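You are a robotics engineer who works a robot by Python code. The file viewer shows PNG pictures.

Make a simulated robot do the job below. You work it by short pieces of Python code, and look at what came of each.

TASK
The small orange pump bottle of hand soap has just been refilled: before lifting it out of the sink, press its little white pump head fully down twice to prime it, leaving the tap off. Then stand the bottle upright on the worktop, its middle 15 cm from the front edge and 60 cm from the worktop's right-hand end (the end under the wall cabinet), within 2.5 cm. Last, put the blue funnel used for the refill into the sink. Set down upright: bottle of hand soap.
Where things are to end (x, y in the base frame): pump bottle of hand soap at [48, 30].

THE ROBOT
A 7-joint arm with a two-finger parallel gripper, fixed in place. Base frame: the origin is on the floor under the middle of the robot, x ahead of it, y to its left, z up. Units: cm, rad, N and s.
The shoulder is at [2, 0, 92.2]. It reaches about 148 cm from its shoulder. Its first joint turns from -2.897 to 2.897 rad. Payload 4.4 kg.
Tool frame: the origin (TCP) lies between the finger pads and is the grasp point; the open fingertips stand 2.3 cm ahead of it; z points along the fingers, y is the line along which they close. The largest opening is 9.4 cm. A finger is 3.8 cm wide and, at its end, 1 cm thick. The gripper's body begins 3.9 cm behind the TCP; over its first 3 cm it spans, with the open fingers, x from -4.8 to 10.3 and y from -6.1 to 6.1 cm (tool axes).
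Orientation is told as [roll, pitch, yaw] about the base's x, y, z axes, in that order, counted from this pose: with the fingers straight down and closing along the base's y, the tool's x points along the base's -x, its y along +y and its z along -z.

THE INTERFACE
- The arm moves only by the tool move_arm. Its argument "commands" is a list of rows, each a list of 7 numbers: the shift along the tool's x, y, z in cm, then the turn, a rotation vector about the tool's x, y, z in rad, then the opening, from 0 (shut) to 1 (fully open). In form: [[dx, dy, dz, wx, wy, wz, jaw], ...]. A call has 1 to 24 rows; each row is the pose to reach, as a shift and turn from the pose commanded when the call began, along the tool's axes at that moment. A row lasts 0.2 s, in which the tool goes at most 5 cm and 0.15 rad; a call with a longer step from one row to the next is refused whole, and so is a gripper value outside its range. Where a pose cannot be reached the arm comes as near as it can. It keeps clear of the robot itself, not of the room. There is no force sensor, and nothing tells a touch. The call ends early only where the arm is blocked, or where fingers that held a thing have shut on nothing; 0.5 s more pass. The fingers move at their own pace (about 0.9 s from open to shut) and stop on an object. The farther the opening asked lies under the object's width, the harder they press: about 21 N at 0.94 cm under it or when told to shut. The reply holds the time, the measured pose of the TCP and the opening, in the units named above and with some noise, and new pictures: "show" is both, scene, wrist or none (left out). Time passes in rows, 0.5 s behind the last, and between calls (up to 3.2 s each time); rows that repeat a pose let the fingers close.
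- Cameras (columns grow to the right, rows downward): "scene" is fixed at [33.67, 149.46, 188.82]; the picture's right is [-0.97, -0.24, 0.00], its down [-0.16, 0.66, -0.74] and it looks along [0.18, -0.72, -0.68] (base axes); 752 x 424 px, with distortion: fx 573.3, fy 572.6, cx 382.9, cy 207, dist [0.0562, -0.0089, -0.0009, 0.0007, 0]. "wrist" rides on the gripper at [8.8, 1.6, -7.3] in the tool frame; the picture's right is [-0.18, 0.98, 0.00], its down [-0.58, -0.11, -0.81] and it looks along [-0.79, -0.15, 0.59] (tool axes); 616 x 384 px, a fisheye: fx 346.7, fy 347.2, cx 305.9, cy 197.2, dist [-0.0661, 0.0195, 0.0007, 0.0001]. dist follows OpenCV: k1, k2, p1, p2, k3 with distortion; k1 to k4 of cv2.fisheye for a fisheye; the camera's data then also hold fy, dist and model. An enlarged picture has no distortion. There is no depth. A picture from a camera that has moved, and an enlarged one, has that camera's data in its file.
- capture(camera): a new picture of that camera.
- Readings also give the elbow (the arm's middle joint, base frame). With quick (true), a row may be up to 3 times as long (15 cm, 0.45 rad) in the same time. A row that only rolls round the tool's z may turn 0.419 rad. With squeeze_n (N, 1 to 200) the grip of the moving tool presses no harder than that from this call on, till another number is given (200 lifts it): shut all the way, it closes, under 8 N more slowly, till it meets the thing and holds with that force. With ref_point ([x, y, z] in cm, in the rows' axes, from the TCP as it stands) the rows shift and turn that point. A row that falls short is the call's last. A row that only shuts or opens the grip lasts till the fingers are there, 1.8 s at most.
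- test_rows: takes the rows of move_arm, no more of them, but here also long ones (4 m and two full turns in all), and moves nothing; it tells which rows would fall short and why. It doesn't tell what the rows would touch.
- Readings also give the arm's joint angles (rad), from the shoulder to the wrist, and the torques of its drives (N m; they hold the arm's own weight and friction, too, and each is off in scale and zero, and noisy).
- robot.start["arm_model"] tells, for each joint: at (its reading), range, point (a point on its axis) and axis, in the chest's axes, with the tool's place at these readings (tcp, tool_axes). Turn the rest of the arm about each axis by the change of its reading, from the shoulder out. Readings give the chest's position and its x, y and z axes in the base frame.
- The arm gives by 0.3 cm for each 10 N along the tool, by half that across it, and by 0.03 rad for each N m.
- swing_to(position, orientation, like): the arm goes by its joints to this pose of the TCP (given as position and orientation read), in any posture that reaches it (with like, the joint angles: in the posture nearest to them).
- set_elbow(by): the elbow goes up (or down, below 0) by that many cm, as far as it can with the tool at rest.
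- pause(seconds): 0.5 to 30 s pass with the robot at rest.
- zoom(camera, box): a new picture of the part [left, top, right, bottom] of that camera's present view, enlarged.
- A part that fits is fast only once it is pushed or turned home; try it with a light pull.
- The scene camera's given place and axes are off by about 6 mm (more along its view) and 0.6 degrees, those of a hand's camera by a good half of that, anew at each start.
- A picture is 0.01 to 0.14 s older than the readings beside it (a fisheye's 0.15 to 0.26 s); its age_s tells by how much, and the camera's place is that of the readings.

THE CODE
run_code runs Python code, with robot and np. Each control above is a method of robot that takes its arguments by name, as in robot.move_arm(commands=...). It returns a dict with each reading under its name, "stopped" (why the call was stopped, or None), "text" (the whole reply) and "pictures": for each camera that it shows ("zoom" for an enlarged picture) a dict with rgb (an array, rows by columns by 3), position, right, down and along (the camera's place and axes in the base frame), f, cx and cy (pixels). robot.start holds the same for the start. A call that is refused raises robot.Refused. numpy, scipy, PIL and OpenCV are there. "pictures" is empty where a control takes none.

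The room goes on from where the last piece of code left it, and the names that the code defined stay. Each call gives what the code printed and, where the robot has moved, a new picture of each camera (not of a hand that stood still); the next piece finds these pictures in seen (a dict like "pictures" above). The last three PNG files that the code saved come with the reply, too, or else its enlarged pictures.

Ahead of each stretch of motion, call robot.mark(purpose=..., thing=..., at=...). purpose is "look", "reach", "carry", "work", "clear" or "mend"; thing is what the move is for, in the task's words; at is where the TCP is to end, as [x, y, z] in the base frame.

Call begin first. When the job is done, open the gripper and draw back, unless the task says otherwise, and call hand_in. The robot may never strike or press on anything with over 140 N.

Request:
begin()

```text
The code runs in /workdir/runs/start0.
time_s: 0.0
position: [20.0, 86.43, 119.47]
orientation: [0.0, -0.001, 0.001]
width: 9.39
joint angles: [-1.365, 0.255, 0.201, 1.454, 0.0, 1.232, 1.365]
joint torques: [4.19, -53.18, -45.44, -26.63, -0.54, 0.07, -0.14]
elbow: [7.74, 27.32, 152.99]
chest position: [-0.04, -0.08, 92.26]
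chest axes: [[1.0, 0.0, 0.0], [0.0, 1.0, 0.0], [0.0, 0.0, 1.0]]
at 0 s; pictures: scene, wrist
```

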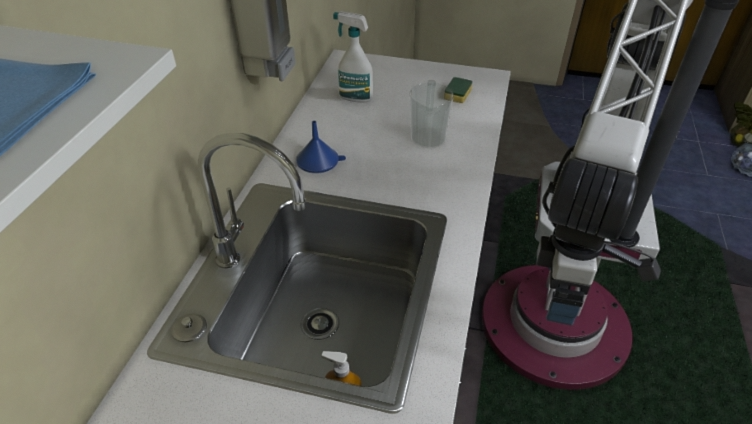

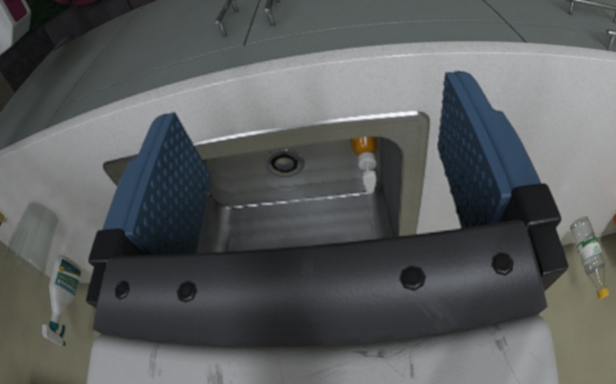

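```python
import pprint
for k,v in robot.start.items():
    if k!='pictures': print(k, v)
for c,p in robot.start['pictures'].items():
    print(c, {k:(v if k!='rgb' else v.shape) for k,v in p.items()})
z=robot.zoom(camera='scene', box=[290,320,400,410])
print({k:(v if k!='rgb' else v.shape) for k,v in z['pictures']['zoom'].items()})
z2=robot.zoom(camera='wrist', box=[310,110,420,210])
print({k:(v if k!='rgb' else v.shape) for k,v in z2['pictures']['zoom'].items()})
z3=robot.zoom(camera='scene', box=[270,105,380,190])
```

```text
stopped None
text time_s: 0.0
position: [20.0, 86.43, 119.47]
orientation: [0.0, -0.001, 0.001]
width: 9.39
joint angles: [-1.365, 0.255, 0.201, 1.454, 0.0, 1.232, 1.365]
joint torques: [4.19, -53.18, -45.44, -26.63, -0.54, 0.07, -0.14]
elbow: [7.74, 27.32, 152.99]
chest position: [-0.04, -0.08, 92.26]
chest axes: [[1.0, 0.0, 0.0], [0.0, 1.0, 0.0], [0.0, 0.0, 1.0]]
time_s 0.0
position [20.0, 86.43, 119.47]
orientation [0.0, -0.001, 0.001]
width 9.39
joint angles [-1.365, 0.255, 0.201, 1.454, 0.0, 1.232, 1.365]
joint torques [4.19, -53.18, -45.44, -26.63, -0.54, 0.07, -0.14]
elbow [7.74, 27.32, 152.99]
chest position [-0.04, -0.08, 92.26]
chest axes [[1.0, 0.0, 0.0], [0.0, 1.0, 0.0], [0.0, 0.0, 1.0]]
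arm_model {'at': [-1.36415, 0.25552, 0.19984, 1.45316, 0.0, 1.2329, 1.36415], 'range': [[-2.86234, 2.86234], [-1.46608, 2.05949], [-0.45379, 1.65806], [0.03491, 2.56563], [-2.86234, 2.86234], [-2.00713, 2.00713], [-3.00197, 3.00197]], 'point': [[2.0, 0.0, -22.19], [2.0, 0.0, 0.0], [3.75, 8.36, 32.7], [7.7, 27.22, 60.9], [11.9, 47.24, 58.91], [20.12, 86.42, 44.85], [20.12, 86.43, 37.85]], 'axis': [[0.0, 0.0, -1.0], [-0.9787, 0.2052, 0.0], [-0.9787, 0.2052, 0.0], [-0.9787, 0.2052, 0.0], [0.1936, 0.9234, -0.3314], [-0.9787, 0.2051, 0.0], [0.0001, 0.0001, -1.0]], 'slides': [False, False, False, False, False, False, False], 'tcp': [20.12, 86.43, 27.15], 'tool_axes': [[-1.0, 0.0, -0.0001], [0.0, 1.0, 0.0001], [0.0001, 0.0001, -1.0]]}
scene {'position': array([ 33.67, 149.46, 188.82]), 'right': array([-0.9713, -0.238 ,  0.    ]), 'down': array([-0.1611,  0.6573, -0.7363]), 'along': array([ 0.1753, -0.7151, -0.6767]), 'f': 573.3, 'cx': 382.9, 'cy': 207.0, 'fy': 572.6, 'dist': array([ 0.0562, -0.0089, -0.0009,  0.0007,  0.    ]), 'model': 'radial', 'age_s': 0.02, 'rgb': (424, 752, 3)}
wrist {'position': array([ 11.51,  88.03, 126.51]), 'right': array([ 0.1838,  0.983 , -0.0023]), 'down': array([ 0.5808, -0.1067,  0.807 ]), 'along': array([ 0.793 , -0.1496, -0.5906]), 'f': 346.7, 'cx': 305.9, 'cy': 197.2, 'fy': 347.2, 'dist': array([-0.0661,  0.0195,  0.0007,  0.0001]), 'model': 'fisheye', 'age_s': 0.247, 'rgb': (384, 616, 3)}
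{'position': array([ 33.67, 149.46, 188.82]), 'right': array([-0.9713, -0.238 ,  0.    ]), 'down': array([-0.1611,  0.6573, -0.7363]), 'along': array([ 0.1753, -0.7151, -0.6767]), 'f': 2703.7, 'cx': 554.3, 'cy': -532.4, 'age_s': 0.02, 'rgb': (421, 752, 3)}
{'position': array([ 11.51,  88.03, 126.51]), 'right': array([ 0.1838,  0.983 , -0.0023]), 'down': array([ 0.5808, -0.1067,  0.807 ]), 'along': array([ 0.793 , -0.1496, -0.5906]), 'f': 1802.3, 'cx': -21.1, 'cy': 516.4, 'age_s': 0.247, 'rgb': (616, 616, 3)}
at 0 s; pictures: 002_zoom.png, 003_zoom.png, 004_zoom.png
```

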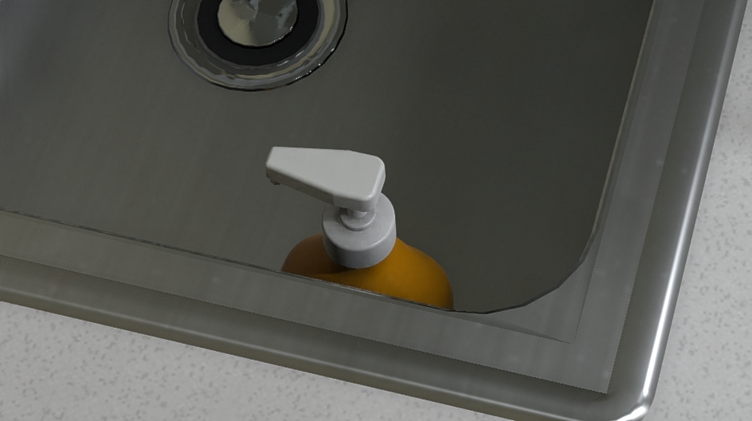

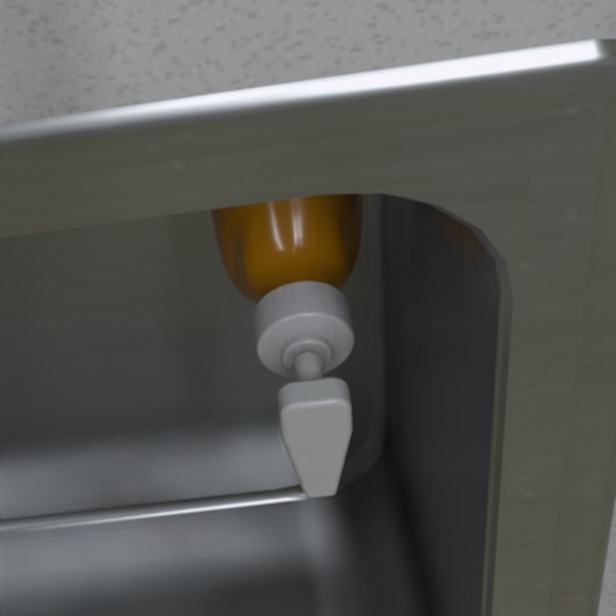

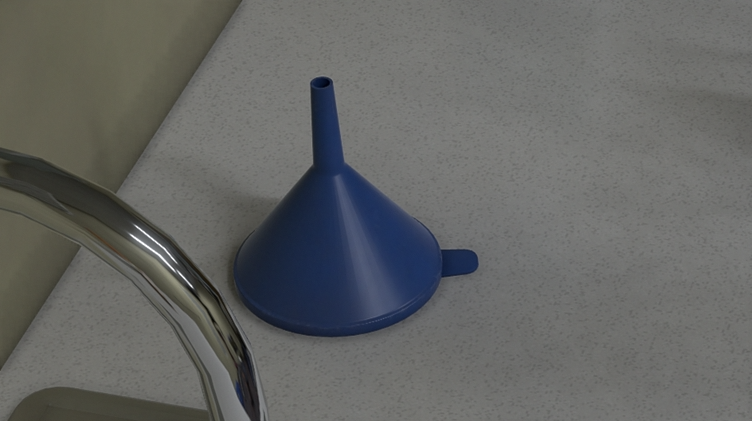

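```python
import cv2
from PIL import Image, ImageDraw
from scipy.spatial.transform import Rotation as Rot
def ray(p,u,v):
    fy=p.get('fy',p['f'])
    K=np.array([[p['f'],0,p['cx']],[0,fy,p['cy']],[0,0,1.]])
    pt=np.array([[[u,v]]],float)
    m=p.get('model')
    if m=='fisheye': x,y=cv2.fisheye.undistortPoints(pt,K,np.array(p['dist'],float))[0,0]
    elif m=='radial': x,y=cv2.undistortPoints(pt,K,np.array(p['dist'],float))[0,0]
    else: x,y=(u-p['cx'])/p['f'],(v-p['cy'])/fy
    d=np.array(p['right'])*x+np.array(p['down'])*y+np.array(p['along'])
    return np.array(p['position'],float),d/np.linalg.norm(d)
def proj(p,P):
    P=np.atleast_2d(np.array(P,float))-np.array(p['position'])
    Q=np.stack([P@p['right'],P@p['down'],P@p['along']],1)
    fy=p.get('fy',p['f'])
    K=np.array([[p['f'],0,p['cx']],[0,fy,p['cy']],[0,0,1.]])
    m=p.get('model')
    if m=='fisheye': return cv2.fisheye.projectPoints(Q[None],np.zeros(3),np.zeros(3),K,np.array(p['dist'],float))[0][0]
    if m=='radial': return cv2.projectPoints(Q,np.zeros(3),np.zeros(3),K,np.array(p['dist'],float))[0][:,0]
    return np.stack([Q[:,0]/Q[:,2]*p['f']+p['cx'],Q[:,1]/Q[:,2]*fy+p['cy']],1)
def tri(*rs):
    A=np.zeros((3,3));b=np.zeros(3)
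    for o,d in rs:
        M=np.eye(3)-np.outer(d,d);A+=M;b+=M@o
    P=np.linalg.solve(A,b)
    return P.round(2),[round(float(np.linalg.norm(np.cross(P-o,d))),2) for o,d in rs]
def onz(p,u,v,z):
    o,d=ray(p,u,v);return (o+d*(z-o[2])/d[2]).round(2)
S0=robot.start['pictures']['scene'];W0=robot.start['pictures']['wrist']
Zs=z['pictures']['zoom'];Zw=z2['pictures']['zoom'];Zf=z3['pictures']['zoom']
print('nozzle tip top',tri(ray(Zs,270,156),ray(Zw,321,494)))
print('head back top',tri(ray(Zs,378,180),ray(Zw,315,401)))
print('stem base',tri(ray(Zs,358,218),ray(Zw,307,356)))
print('drain',tri(ray(S0,320,322),ray(W0,285,162)))
print('sink corner front near',tri(ray(S0,400,411),ray(W0,427,113)))
print('sink corner front far',tri(ray(S0,446,215),ray(W0,105,163)))
Image.fromarray(S0['rgb']).resize((1504,848),Image.LANCZOS).save('s.png')
Image.fromarray(W0['rgb']).resize((1232,768),Image.LANCZOS).save('w.png')
```

```text
nozzle tip top (array([60.44, 90.24, 90.76]), [0.1, 0.1])
head back top (array([55.73, 90.22, 90.64]), [0.11, 0.11])
stem base (array([56.75, 90.32, 87.77]), [0.03, 0.03])
drain (array([68.2 , 72.26, 74.06]), [0.35, 0.35])
sink corner front near (array([42.81, 98.8 , 91.4 ]), [0.23, 0.23])
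sink corner front far (array([43.12, 45.69, 90.96]), [0.36, 0.36])
at 0 s; pictures: s.png, w.png
```

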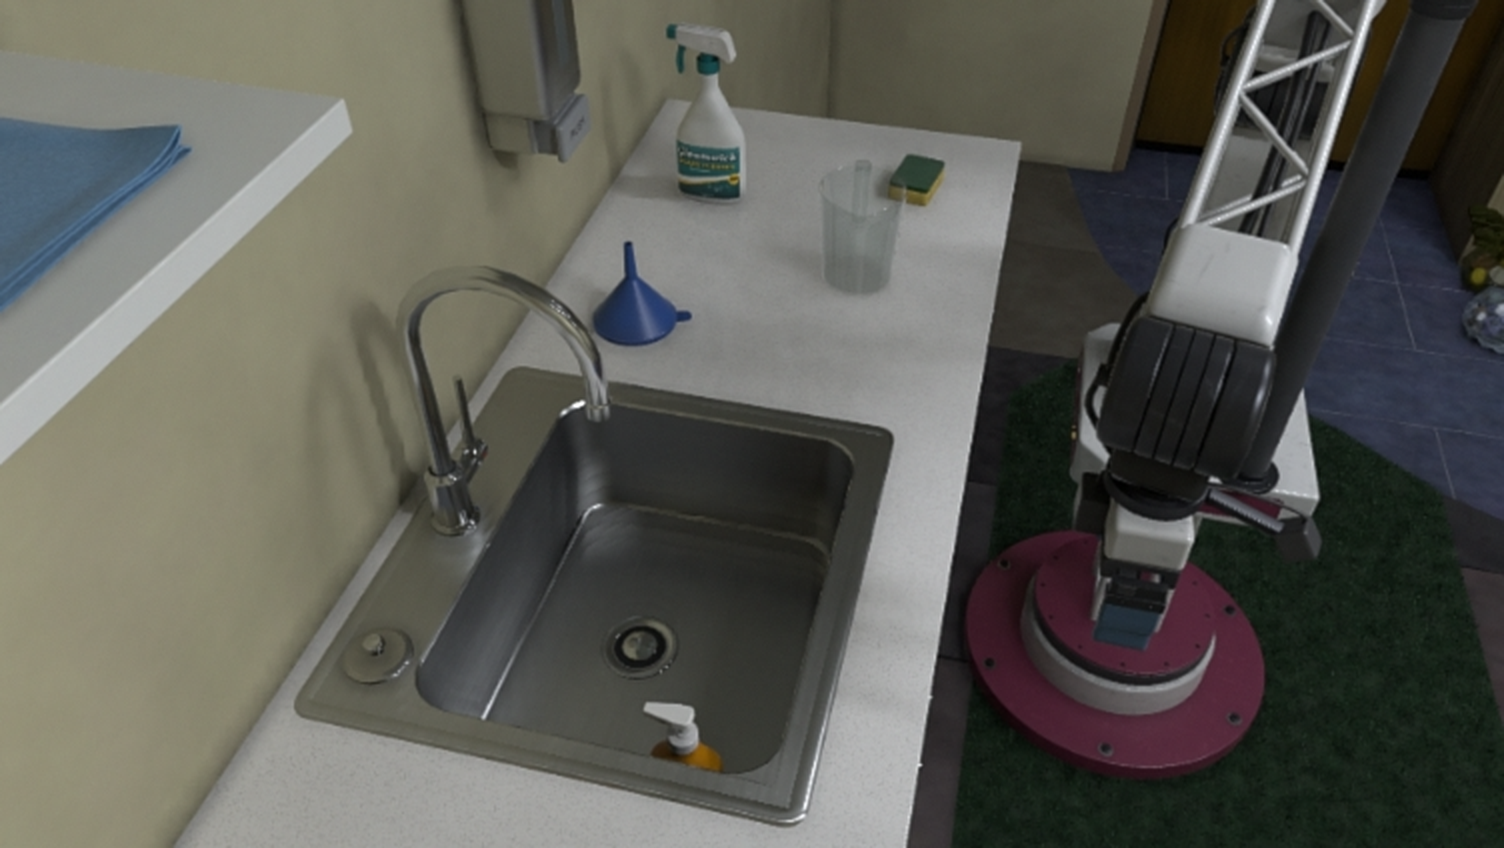

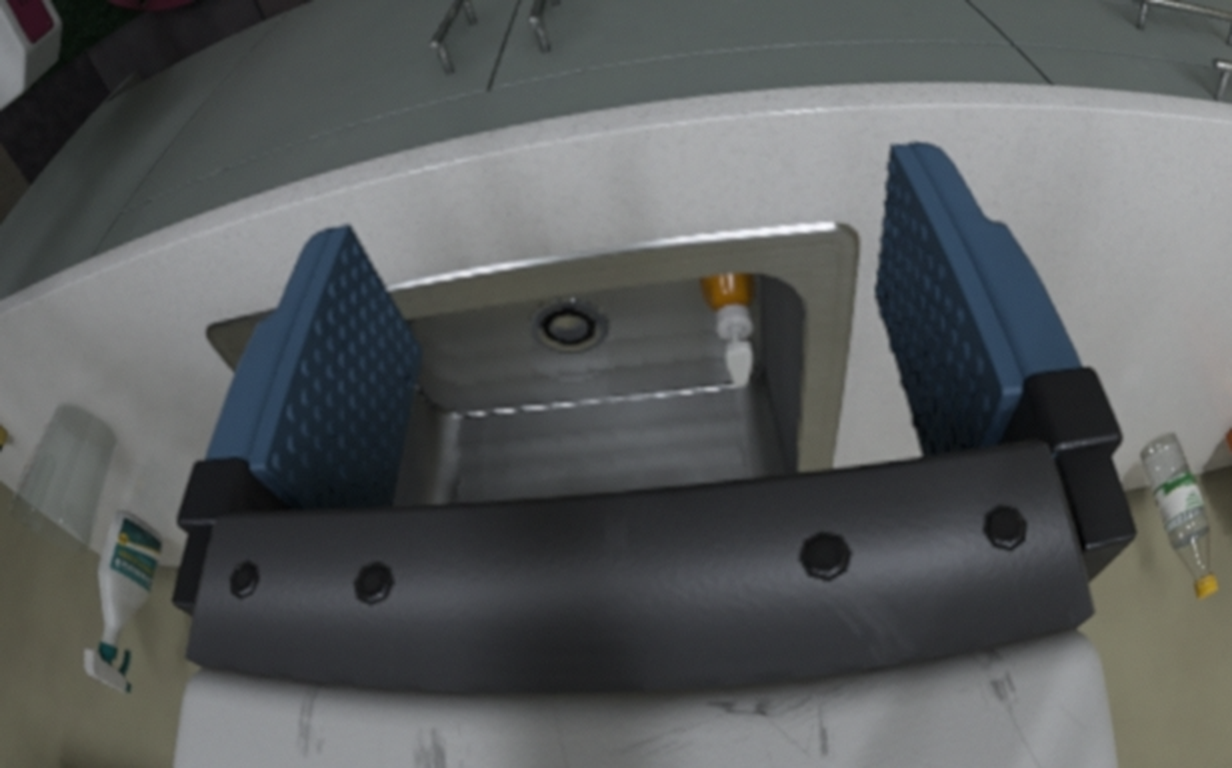

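```python
for zz in (90,91):
    print('z',zz)
    for n,(u,v) in dict(frontfar=(510.5,71),backfar=(333,50),frontnear=(453,423),frontmid=(486,220),funnel=(318,159),jugbase=(429,138),spray=(356,95),sponge=(457,95),
        in_nf=(386,383),in_ff=(427,223),in_fb=(281,202),in_nb=(207,348),in_near_edge=(345,383),in_near_edge2=(260,364),in_front_edge=(410,300),tapbase=(228,259),backcorner=(148,356)).items():
        print(n,onz(S0,u,v,zz))
print(proj(S0,[[48,30,90.5],[48,30,106]]))
z4=robot.zoom(camera='scene', box=[380,60,520,220])
z5=robot.zoom(camera='scene', box=[140,110,460,420])
z6=robot.zoom(camera='scene', box=[500,200,680,340])
```

```text
z 90
frontfar [ 33.39 -31.82  90.  ]
backfar [ 96.68 -31.99  90.  ]
frontnear [33.39 97.8  90.  ]
frontmid [33.29 43.59 90.  ]
funnel [81.65 30.05 90.  ]
jugbase [53.28 12.81 90.  ]
spray [80.42 -4.81 90.  ]
sponge [ 48.8  -12.48  90.  ]
in_nf [46.91 93.02 90.  ]
in_ff [47.29 48.12 90.  ]
in_fb [85.14 49.42 90.  ]
in_nb [83.47 93.88 90.  ]
in_near_edge [54.48 94.87 90.  ]
in_near_edge2 [71.79 94.83 90.  ]
in_front_edge [46.5  72.54 90.  ]
tapbase [89.79 70.82 90.  ]
backcorner [93.84 98.19 90.  ]
z 91
frontfar [ 33.4  -29.98  91.  ]
backfar [ 96.04 -30.16  91.  ]
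frontnear [33.39 98.32 91.  ]
frontmid [33.3  44.66 91.  ]
funnel [81.17 31.26 91.  ]
jugbase [53.08 14.19 91.  ]
spray [79.95 -3.25 91.  ]
sponge [ 48.65 -10.84  91.  ]
in_nf [46.77 93.59 91.  ]
in_ff [47.15 49.15 91.  ]
in_fb [84.62 50.43 91.  ]
in_nb [82.97 94.44 91.  ]
in_near_edge [54.27 95.42 91.  ]
in_near_edge2 [71.4  95.38 91.  ]
in_front_edge [46.37 73.32 91.  ]
tapbase [89.23 71.62 91.  ]
backcorner [93.23 98.71 91.  ]
[[436.81506682 175.69283244]
 [440.81451288 127.88733491]]
at 0 s; pictures: 005_zoom.png, 006_zoom.png, 007_zoom.png
```

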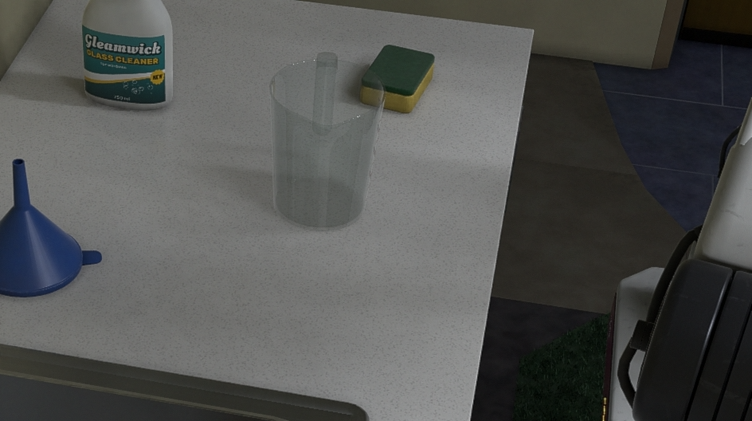

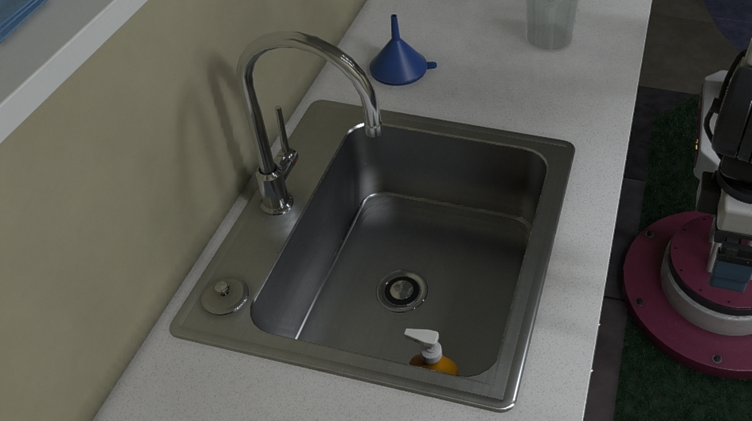

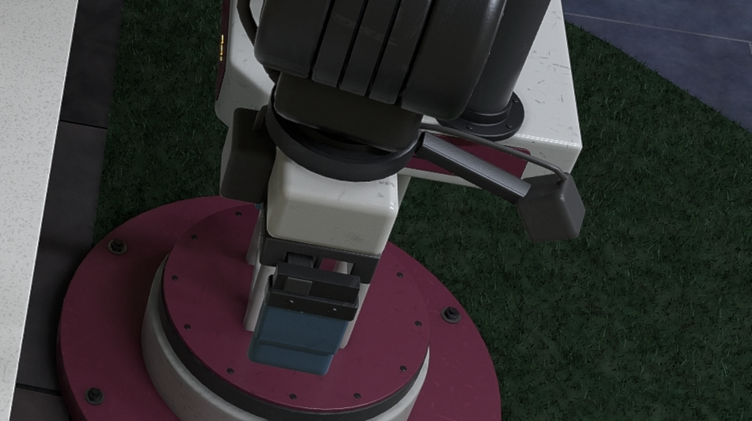

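```python
def onax(p,u,v,ax,val):
    o,d=ray(p,u,v);return (o+d*(val-o[ax])/d[ax]).round(2)
print('spout tip',onax(S0,298,207,1,72),'arc top',onax(S0,238,134,1,72),'lever top',onax(S0,229,189,0,89.3))
print('dispenser wall bottom',onax(S0,246,74,0,96))
for y in (30,35,40,45): print(' push btn',onax(S0,283,80,1,y),onax(S0,294,66,1,y-7))
for x in (66,70,74,78): print('shelf corner',onax(S0,172,50,0,x),onax(S0,0,27,0,96))
Z4=z4['pictures']['zoom']
print('jug base',onz(Z4,320,227,90.7),onz(Z4,275,200,90.7),onz(Z4,363,205,90.7))
print('jug spout',onax(Z4,330,125,1,20.5),'rim',onax(Z4,270,85,1,13),onax(Z4,384,95,1,13))
# funnel
for uv in [(235,272),(441,262),(330,337),(478,262)]: print(onz(Zf,*uv,90.7))
print('tip',onax(Zf,322,83,1,31), 'cone top',onax(Zf,329,168,1,31))
# bottle
print('scale scene',np.dot(np.array([56.7,90.3,87])-S0['position'],S0['along'])/Zs['f'],'wrist',np.dot(np.array([56.7,90.3,87])-W0['position'],W0['along'])/Zw['f'])
z7=robot.zoom(camera='scene', box=[200,0,360,120])
z8=robot.zoom(camera='scene', box=[310,342,380,392])
```

```text
spout tip [ 70.02  72.   111.72] arc top [ 79.84  72.   127.65] lever top [ 89.3   64.53 106.2 ]
dispenser wall bottom [ 96.    35.47 117.53]
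 push btn [ 89.02  30.   113.81] [ 88.62  23.   114.04]
 push btn [ 86.7   35.   116.95] [ 86.44  28.   117.  ]
 push btn [ 84.38  40.   120.09] [ 84.27  33.   119.96]
 push btn [ 82.07  45.   123.23] [ 82.1   38.   122.91]
shelf corner [ 66.   103.91 161.87] [ 96.    94.1  155.98]
shelf corner [ 70.    98.27 158.54] [ 96.    94.1  155.98]
shelf corner [ 74.    92.64 155.2 ] [ 96.    94.1  155.98]
shelf corner [ 78.    87.   151.87] [ 96.    94.1  155.98]
jug base [52.49 17.89 90.7 ] [58.24 14.15 90.7 ] [48.61 12.77 90.7 ]
jug spout [ 51.79  20.5  105.4 ] rim [ 59.49  13.   104.47] [ 47.43  13.   105.02]
[86.94 32.76 90.7 ]
[75.98 29.14 90.7 ]
[79.91 36.97 90.7 ]
[73.96 28.64 90.7 ]
tip [ 81.34  31.   103.12] cone top [81.42 31.   97.56]
scale scene 0.04262457706106447 wrist 0.032642004105864736
at 0 s; pictures: 008_zoom.png, 009_zoom.png
```

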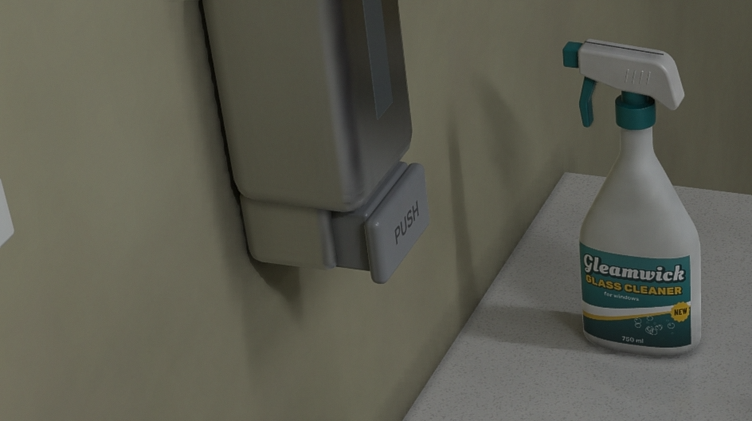

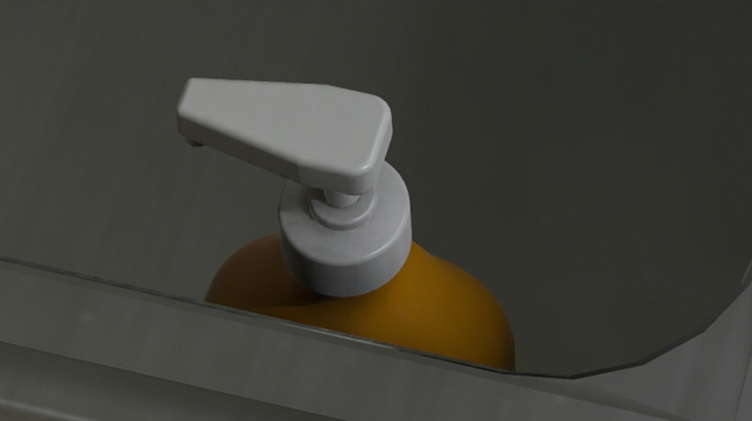

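```python
from scipy.spatial.transform import Slerp
from scipy.interpolate import PchipInterpolator, CubicSpline
R0=np.diag([-1.,1,-1])
def Rof(rpy): return Rot.from_euler('xyz',rpy).as_matrix()@R0
cmd={'p':np.array([20.0,86.43,119.47]),'R':Rof([0,0,0]),'j':1.0}
def mkrows(poses):
    rows=[]
    for p,R,j in poses:
        d=cmd['R'].T@(np.array(p)-cmd['p']); w=Rot.from_matrix(cmd['R'].T@R).as_rotvec()
        rows.append([float(x) for x in (*d,*w,j)])
    return rows
log=[]
def send(poses,show='none',**kw):
    r=robot.move_arm(commands=mkrows(poses),show=show,**kw)
    cmd['p']=np.array(poses[-1][0],float);cmd['R']=poses[-1][1];cmd['j']=poses[-1][2]
    log.append(r)
    print('cmd',cmd['p'].round(2),'| t',r['time_s'],'pos',r['position'],'ori',r['orientation'],'w',r['width'],'stopped',r['stopped'])
    print('   q',r['joint angles'],'tau',r['joint torques'],'elbow',r['elbow'])
    return r
def bez(ctrl,R1=None,j1=None,n=None,vmax=4.2,jspan=(0,1),rspan=(0,1)):
    # smooth Bezier path from the commanded pose through the control points, eased at both ends
    C=np.array([cmd['p']]+[np.array(c,float) for c in ctrl])
    R1=cmd['R'] if R1 is None else R1; j1=cmd['j'] if j1 is None else j1
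    from math import comb
    m=len(C)-1;t=np.linspace(0,1,600)
    P=sum(comb(m,i)*(t**i*(1-t)**(m-i))[:,None]*C[i] for i in range(m+1))
    s=np.r_[0,np.cumsum(np.linalg.norm(np.diff(P,axis=0),axis=1))];L=s[-1]
    if n is None: n=int(np.ceil(L/vmax))+3
    k=np.arange(1,n+1);v=np.minimum(1,np.minimum((k-0.35)/2.6,(n+0.5-k)/3.2));u=np.cumsum(v)/v.sum()
    sl=Slerp([0,1],Rot.from_matrix([cmd['R'],R1]))
    f=lambda x,sp: float(np.clip((x-sp[0])/(sp[1]-sp[0]),0,1))
    return [(np.array([np.interp(x*L,s,P[:,a]) for a in range(3)]),sl(f(x,rspan)).as_matrix(),cmd['j']+(j1-cmd['j'])*f(x,jspan)) for x in u]
def chk(poses):
    ps=[cmd['p']]+[p for p,_,_ in poses];Rs=[cmd['R']]+[R for _,R,_ in poses]
    print('n',len(poses),'max step',max(np.linalg.norm(a-b) for a,b in zip(ps,ps[1:])).round(2),'max turn',round(max(Rot.from_matrix(a.T@b).magnitude() for a,b in zip(Rs,Rs[1:])),3))
    t=robot.test_rows(commands=mkrows(poses));print(t['text']);return t
ps=bez([[54,90,111],[56.7,90.3,97.0]],j1=0.0,jspan=(0.1,0.7))
t=chk(ps)
```

```text
n 14 max step 4.0 max turn 0.0
every row is in reach
at 0 s; pictures: scene, wrist
```

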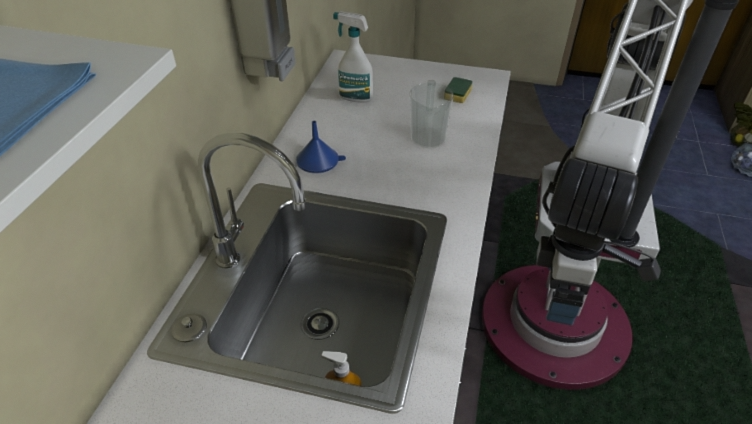

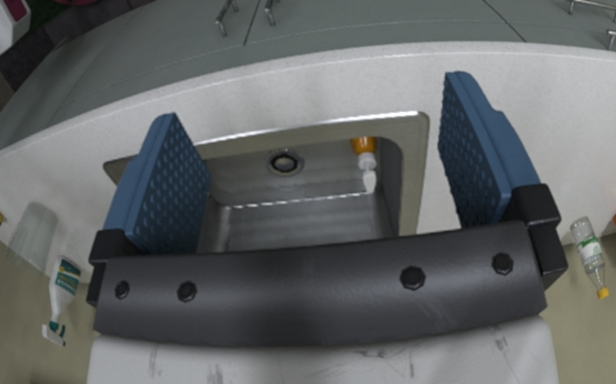

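```python
robot.mark(purpose='reach',thing='pump head of the hand soap bottle',at=[56.7,90.3,97.0])
r=send(ps)
a=robot.zoom(camera='scene', box=[295,300,395,395])['pictures']['zoom']
b=robot.zoom(camera='wrist', box=[220,0,400,180])['pictures']['zoom']
```

```text
cmd [56.7 90.3 97. ] | t 3.2 pos [56.84, 90.2, 97.04] ori [-0.001, -0.004, 0.003] w 0.0 stopped None
   q [-1.026, 0.602, 0.246, 1.196, -0.005, 1.098, 1.026] tau [3.48, -71.78, -52.33, -25.16, -0.58, -0.01, -0.12] elbow [26.85, 40.9, 138.82]
at 3 s; pictures: scene, wrist, 013_zoom.png, 014_zoom.png
```

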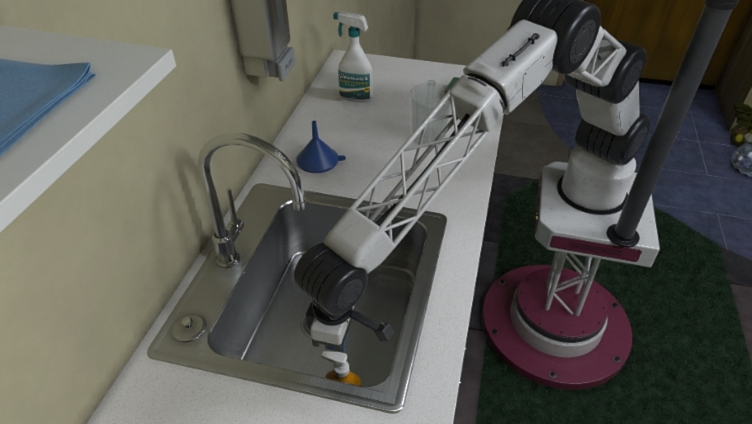

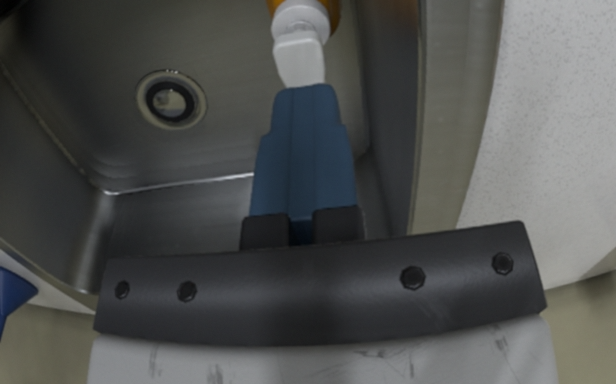

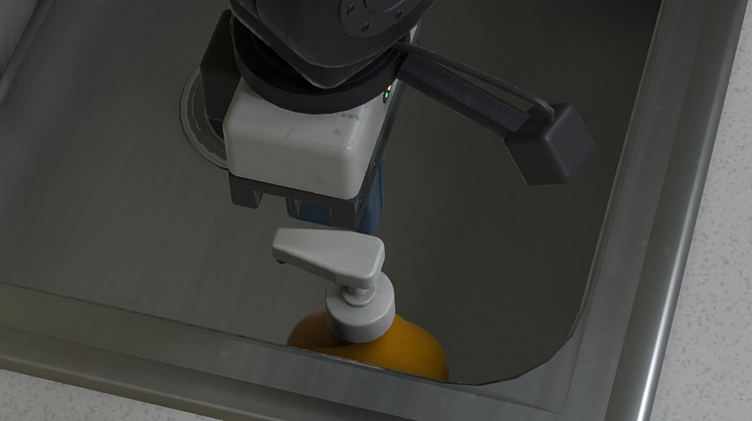

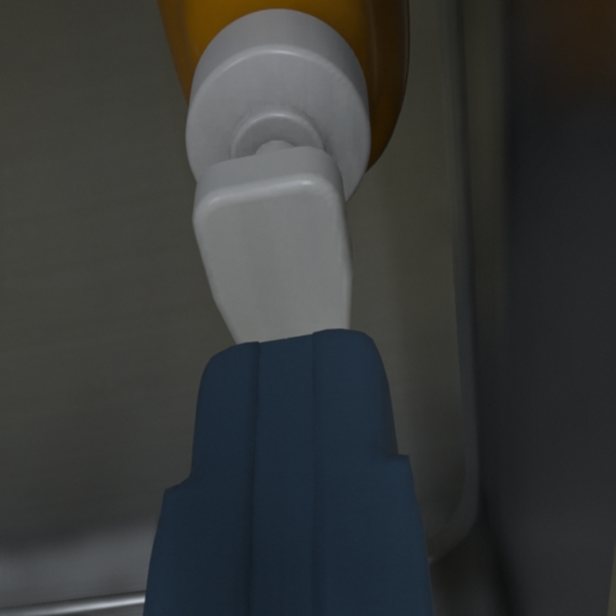

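```python
Z8=z8['pictures']['zoom'];W1=seen['wrist'];S1=seen['scene'];B1=b;A1=a
print({k:(v if k!='rgb' else v.shape) for k,v in b.items()})
P=np.array(r['position']);Rm=Rof(r['orientation'])
print('fingertip proj',proj(b,[P+Rm@np.array([1.9,0,2.3]),P+Rm@np.array([1.7,0,2.3]),P+Rm@np.array([1.9,0,0]),P+Rm@np.array([1.9,1,2.3])]))
print('head back top',tri(ray(Z8,378,137),ray(b,265,193)), tri(ray(Zw,315,401),ray(b,265,193)))
print('collar top ctr',tri(ray(Z8,344,208),ray(b,278,137)), tri(ray(Zw,305,344),ray(b,278,137)))
print('drain',tri(ray(S0,320,322),ray(W1,170,99)),tri(ray(W0,285,162),ray(W1,170,99)))
def circ(c,rad,n=60): 
    t=np.linspace(0,2*np.pi,n);return np.stack([c[0]+rad*np.cos(t),c[1]+rad*np.sin(t),np.full(n,c[2])],1)
def over(p,curves,name):
    im=Image.fromarray(p['rgb']).copy();d=ImageDraw.Draw(im)
    for c,col in zip(curves,['red','lime','cyan','yellow','magenta','white']*3): d.line([tuple(x) for x in proj(p,c)],fill=col)
    im.save(name)
cs=[circ([56.7,90.25,87.5],1.55),circ([56.7,90.25,85.9],1.55),circ([56.7,90.25,90.6],1.1)]
over(b,cs,'o1.png');over(Z8,cs,'o2.png');over(Zw,cs,'o3.png')
```

```text
{'position': array([ 48.07,  91.89, 104.16]), 'right': array([ 0.1832,  0.983 , -0.0022]), 'down': array([ 0.5788, -0.1061,  0.8085]), 'along': array([ 0.7947, -0.1494, -0.5885]), 'f': 979.2, 'cx': 293.2, 'cy': 664.4, 'age_s': 0.242, 'rgb': (616, 616, 3)}
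fingertip proj [[259.47670544 363.7122328 ]
 [263.13417049 377.84913885]
 [254.39744261 505.63519474]
 [345.54922998 350.05419653]]
head back top (array([55.73, 89.91, 90.03]), [0.28, 0.28]) (array([54.77, 90.24, 91.32]), [0.01, 0.01])
collar top ctr (array([56.67, 89.89, 86.55]), [0.34, 0.34]) (array([55.46, 90.23, 88.4 ]), [0.01, 0.01])
drain (array([69.2 , 70.25, 71.14]), [0.29, 0.29]) (array([66.76, 72.92, 74.95]), [0.12, 0.12])
at 3 s; pictures: o1.png, o2.png, o3.png
```

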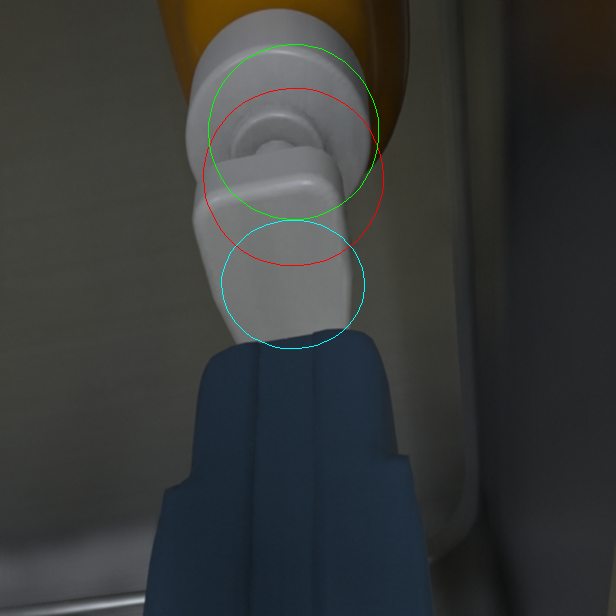

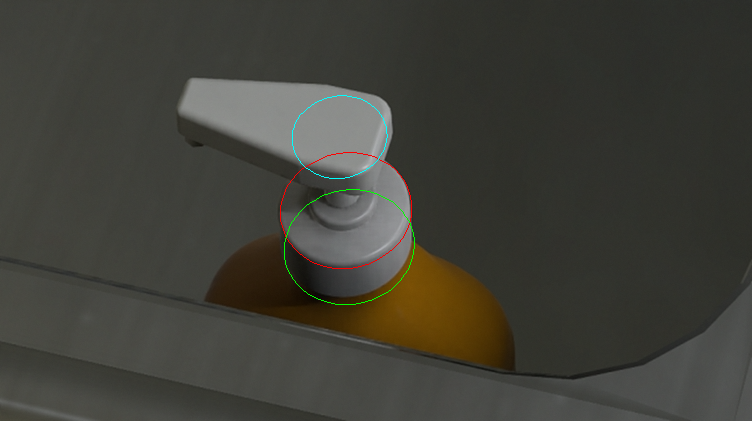

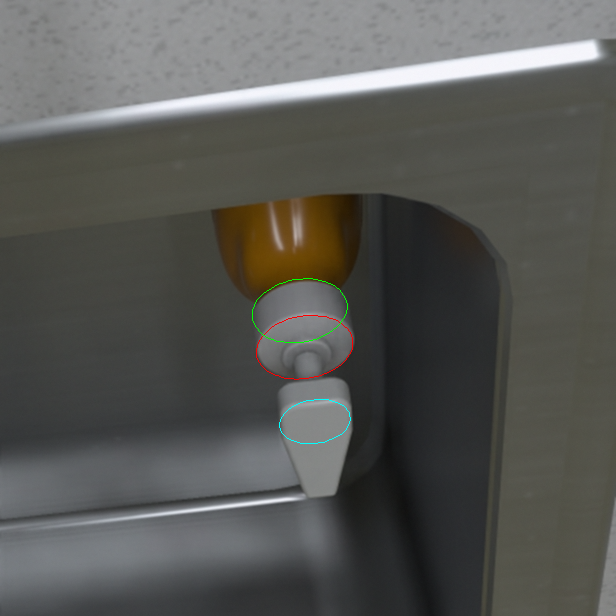

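```python
c1=robot.zoom(camera='wrist', box=[120,50,220,150])['pictures']['zoom']
c2=robot.zoom(camera='wrist', box=[220,70,400,260])['pictures']['zoom']
Z6=z6['pictures']['zoom']
def crop(p,box,s,name):
    Image.fromarray(p['rgb']).crop(box).resize(((box[2]-box[0])*s,(box[3]-box[1])*s),Image.BICUBIC).save(name)
im=Image.new('RGB',(1232,616));im.paste(Image.fromarray(c1['rgb']),(0,0));im.paste(Image.fromarray(c2['rgb']),(616,0));im.save('o1.png')
crop(Z6,(220,220,400,400),5,'o2.png')
crop(W0,(90,60,550,310),3,'o3.png')
```

```text
at 3 s; pictures: o1.png, o2.png, o3.png
```

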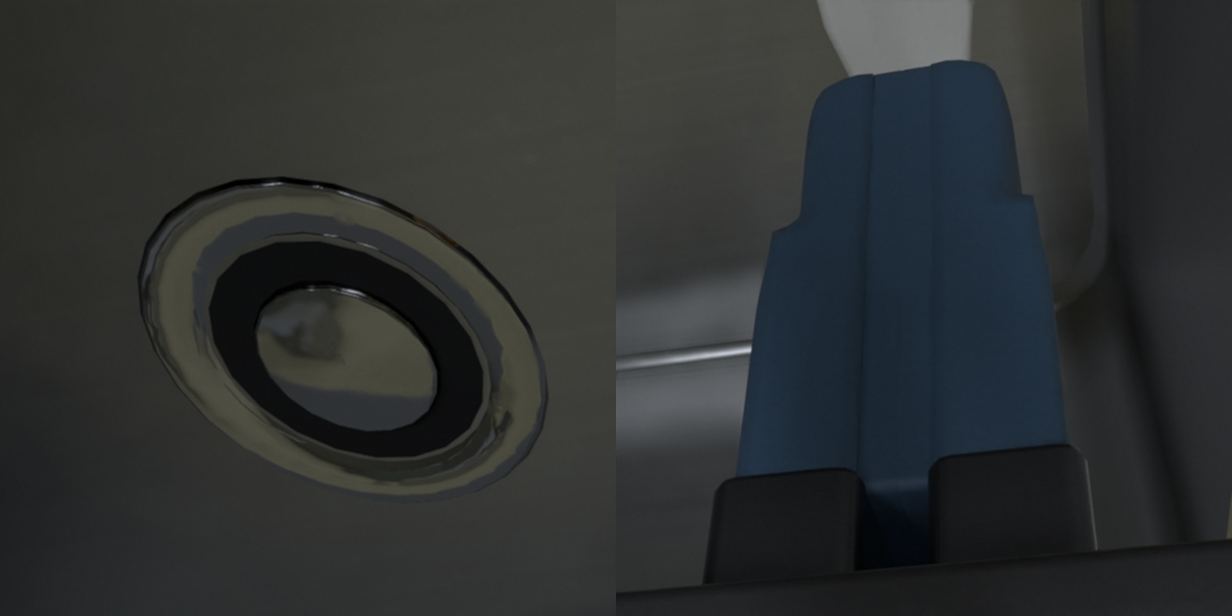

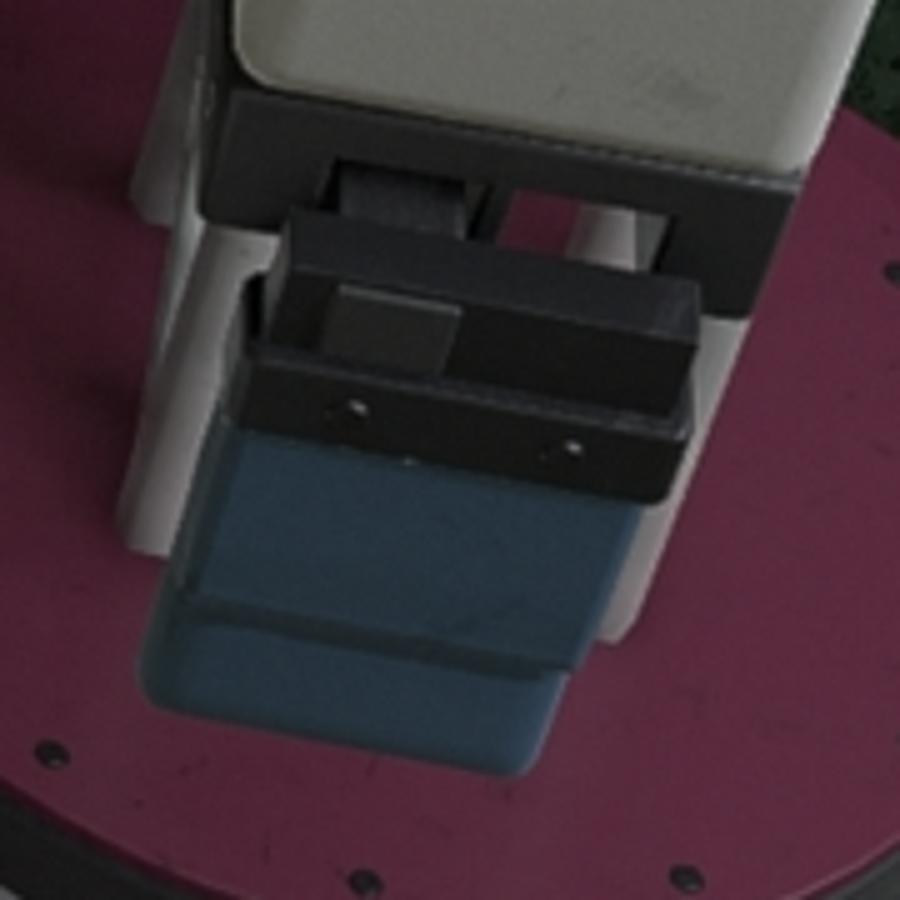

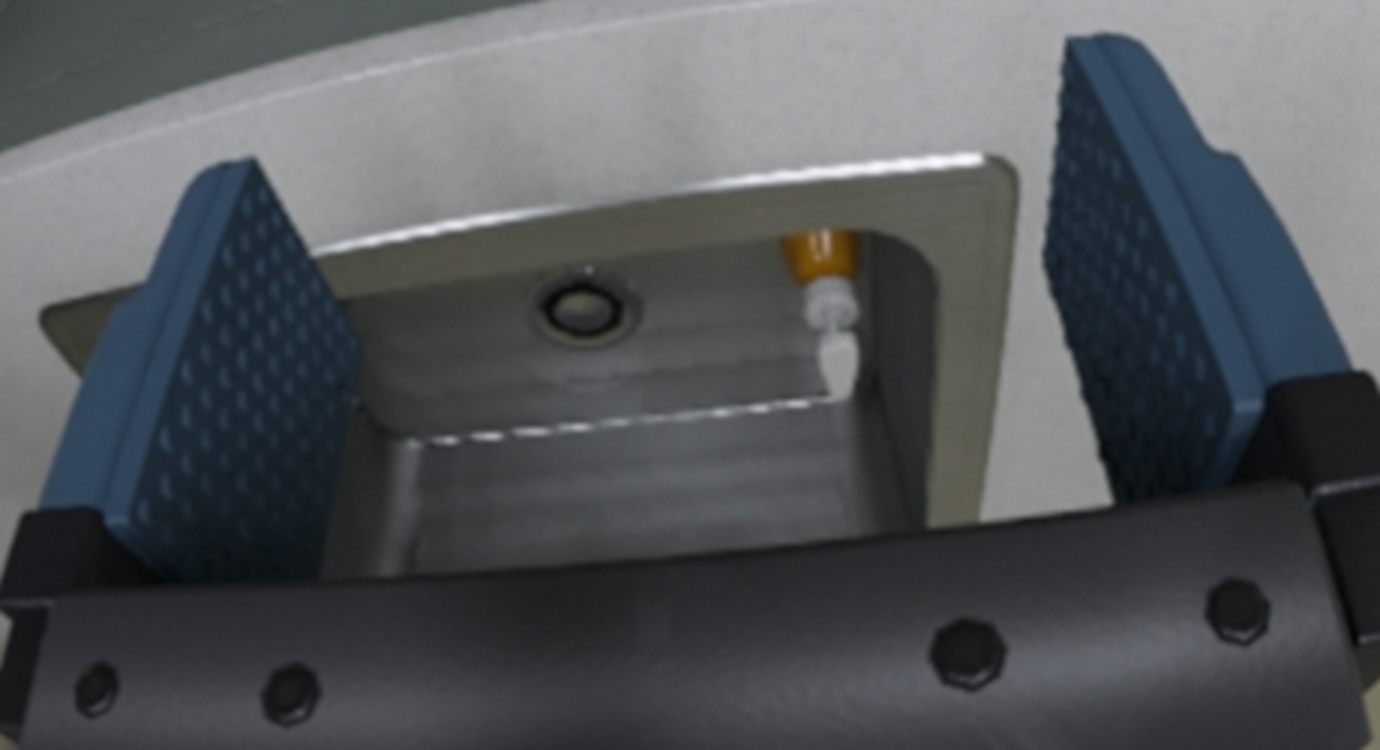

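```python
from scipy.optimize import least_squares
def iswrist(p): return np.linalg.norm(np.array(p['position'])-S0['position'])>1
def corr(p,x):
    e=x[6:12] if iswrist(p) else x[0:6]
    M=np.stack([p['right'],p['down'],p['along']],1);M2=M@Rot.from_rotvec(e[3:]).as_matrix()
    q=dict(p);q['position']=np.array(p['position'])+M@e[:3];q['right'],q['down'],q['along']=M2.T
    return q
T0=(np.array(robot.start['position']),Rof(robot.start['orientation']));T1=(np.array(r['position']),Rof(r['orientation']))
print('cam in tool',T0[1].T@(W0['position']-T0[0]),T1[1].T@(b['position']-T1[0]),T1[1].T@(c1['position']-T1[0]))
def angres(p,P,uv,sig_ang,sig_cm):
    o,d=ray(p,*uv);v=P-o;L=np.linalg.norm(v);e=np.cross(v/L,d)
    return e/np.hypot(sig_ang,sig_cm/L)
tool_obs=[(W0,T0,[1.85,-4.7,2.25],(174,112),.08),(W0,T0,[-1.85,-4.7,2.25],(210.3,174.7),.1),(W0,T0,[1.85,4.7,2.25],(445.3,72.7),.08),(W0,T0,[-1.85,4.7,2.25],(437.3,147),.1),
 (B1,T1,[1.85,0,2.25],(287,338),.08),(Z6,T0,[0,5.55,2.25],(287,368.4),.15)]
pts={'headback':[(Z8,(378,137)),(Zw,(315,401)),(B1,(265,193))],
 'collar':[(Z8,(344,208)),(Zw,(305,344)),(B1,(278,137))],
 'nozzle':[(Z8,(185,96)),(Zw,(321,495))],
 'drain':[(S0,(320.5,323.5)),(W0,(284.5,161.5)),(c1,(345,342))],
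 'c1':[(S0,(400,411)),(W0,(426,113.5))],'c2':[(S0,(445.5,215.5)),(W0,(103.5,164))]}
names=list(pts)
def solveBA():
    names=list(pts)
    def res(x):
        out=[x[0:3]/np.array([.5,.5,.9]),x[3:6]/.008,x[6:9]/np.array([.3,.3,.45]),x[9:12]/.005]
        for p,T,q,uv,s in tool_obs: out.append(angres(corr(p,x),T[0]+T[1]@np.array(q),uv,.002,s))
        for i,n in enumerate(names):
            for p,uv in pts[n]: out.append(angres(corr(p,x),x[12+3*i:15+3*i],uv,.003 if iswrist(p) else .0012,.06))
        return np.concatenate(out)
    x0=np.r_[np.zeros(12),np.concatenate([tri(*[ray(p,*uv) for p,uv in pts[n]])[0] for n in names])]
    s=least_squares(res,x0);sd=np.sqrt(np.diag(np.linalg.inv(s.jac.T@s.jac)))
    print('cost',s.cost,'scene',s.x[:6].round(3),'wrist',s.x[6:12].round(3))
    for i,n in enumerate(names): print(n,s.x[12+3*i:15+3*i].round(2),sd[12+3*i:15+3*i].round(2))
    return s.x
X=solveBA()
Sc=corr(S0,X)
for zz in (90,90.5,91): print(onz(Sc,510.5,71,zz),onz(Sc,333,50,zz),onz(Sc,453,423,zz),onz(corr(W0,X),280,72.5,zz))
```

```text
cam in tool [ 8.48135151  1.6084892  -7.04848487] [ 8.7363405   1.7091465  -7.15671523] [ 8.7363405   1.7091465  -7.15671523]
cost 4.739827882486361 scene [ 0.197 -0.237  0.818 -0.002  0.003 -0.002] wrist [-0.217  0.16   0.351  0.002 -0.002 -0.003]
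headback [55.18 89.88 91.03] [0.21 0.1  0.37]
collar [56.06 89.85 87.73] [0.2  0.11 0.4 ]
nozzle [59.79 89.92 91.12] [0.27 0.19 0.39]
drain [67.27 72.22 74.45] [0.35 0.37 0.61]
c1 [42.46 98.25 91.69] [0.19 0.15 0.33]
c2 [42.56 46.27 91.86] [0.36 0.69 0.64]
[ 32.8  -31.62  90.  ] [ 95.6  -31.37  90.  ] [32.92 97.3  90.  ] [34.4  80.06 90.  ]
[ 32.8 -30.7  90.5] [ 95.29 -30.46  90.5 ] [32.92 97.56 90.5 ] [34.09 80.16 90.5 ]
[ 32.81 -29.79  91.  ] [ 94.97 -29.55  91.  ] [32.93 97.82 91.  ] [33.78 80.27 91.  ]
at 3 s; pictures: none, as the robot has not moved
```

```python
px,py=55.75,89.9
Rd=Rof([0,0,0])
ps=[(np.array(p),Rd,0.0) for p in [[56.45,90.2,96.6],[56.0,90.0,95.6],[px,py,94.5],[px,py,93.6],[px,py,92.9],[px,py,92.3],[px,py,91.75],[px,py,91.35]]]
robot.mark(purpose='work',thing='pump head of the hand soap bottle (first press)',at=[px,py,91.35])
r=send(ps)
a=robot.zoom(camera='scene', box=[295,320,395,395])['pictures']['zoom']
b=robot.zoom(camera='wrist', box=[220,0,400,180])['pictures']['zoom']
```

```text
cmd [55.75 89.9  91.35] | t 5.1 pos [55.79, 89.84, 92.05] ori [0.001, -0.005, 0.0] w 0.0 stopped None
   q [-1.033, 0.609, 0.279, 1.22, -0.003, 1.03, 1.033] tau [5.25, -57.04, -40.48, -18.26, -0.69, -0.37, -0.14] elbow [27.07, 41.86, 137.62]
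at 5 s; pictures: scene, wrist, 019_zoom.png, 020_zoom.png
```

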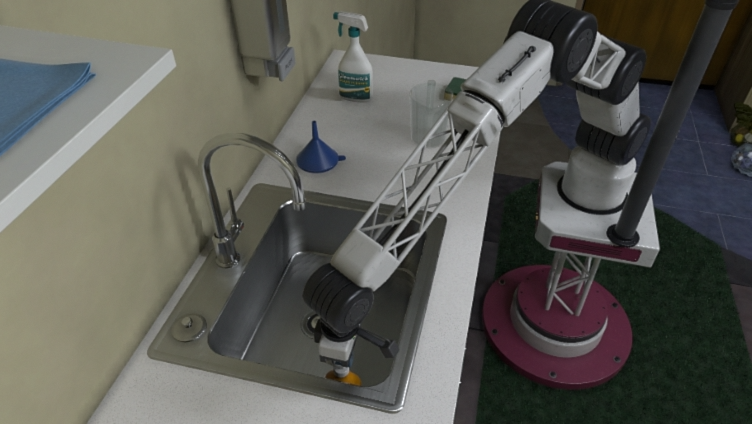

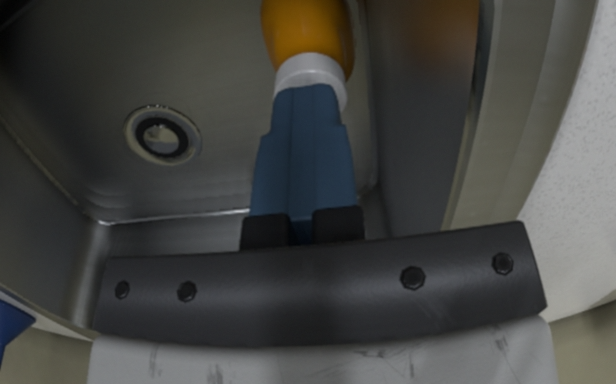

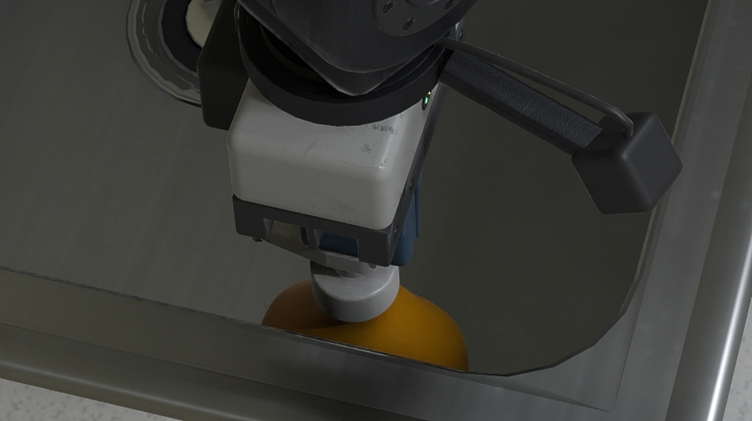

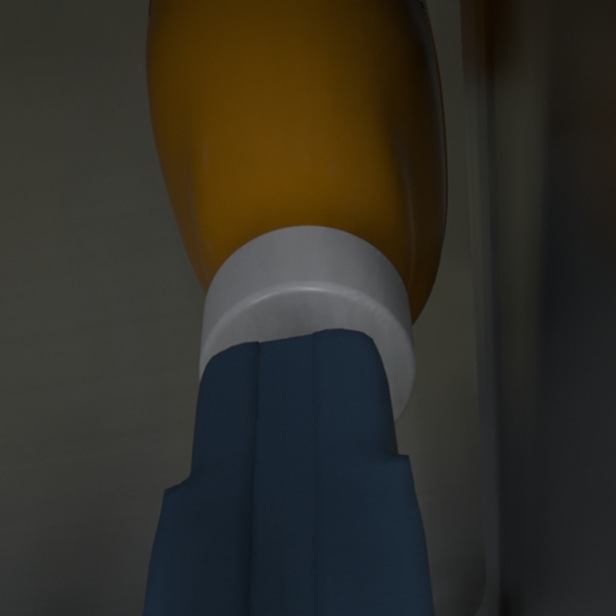

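```python
A2=robot.zoom(camera='scene', box=[310,342,380,392])['pictures']['zoom']
im=Image.new('RGB',(1200,900))
im.paste(Image.fromarray(Z8['rgb']).crop((150,60,450,310)).resize((600,500),Image.BICUBIC),(0,0))
im.paste(Image.fromarray(A2['rgb']).crop((150,60,450,310)).resize((600,500),Image.BICUBIC),(600,0))
im.paste(Image.fromarray(np.clip(A2['rgb']*1.8,0,255).astype('uint8')).crop((150,165,450,265)).resize((1200,400),Image.BICUBIC),(0,500))
im.save('o1.png')
N=onax(corr(Z8,X),195,146,1,90.0);print(N)
for d in (0,.8,1,1.2,1.4,1.6,1.8): print(d,proj(corr(A2,X),N-[0,0,d]).round(1))
```

```text
[59.65 90.   89.16]
0 [[194.7 145.9]]
0.8 [[197.  164.9]]
1 [[197.5 169.6]]
1.2 [[198.1 174.2]]
1.4 [[198.7 178.9]]
1.6 [[199.2 183.6]]
1.8 [[199.8 188.3]]
at 6 s; pictures: o1.png
```

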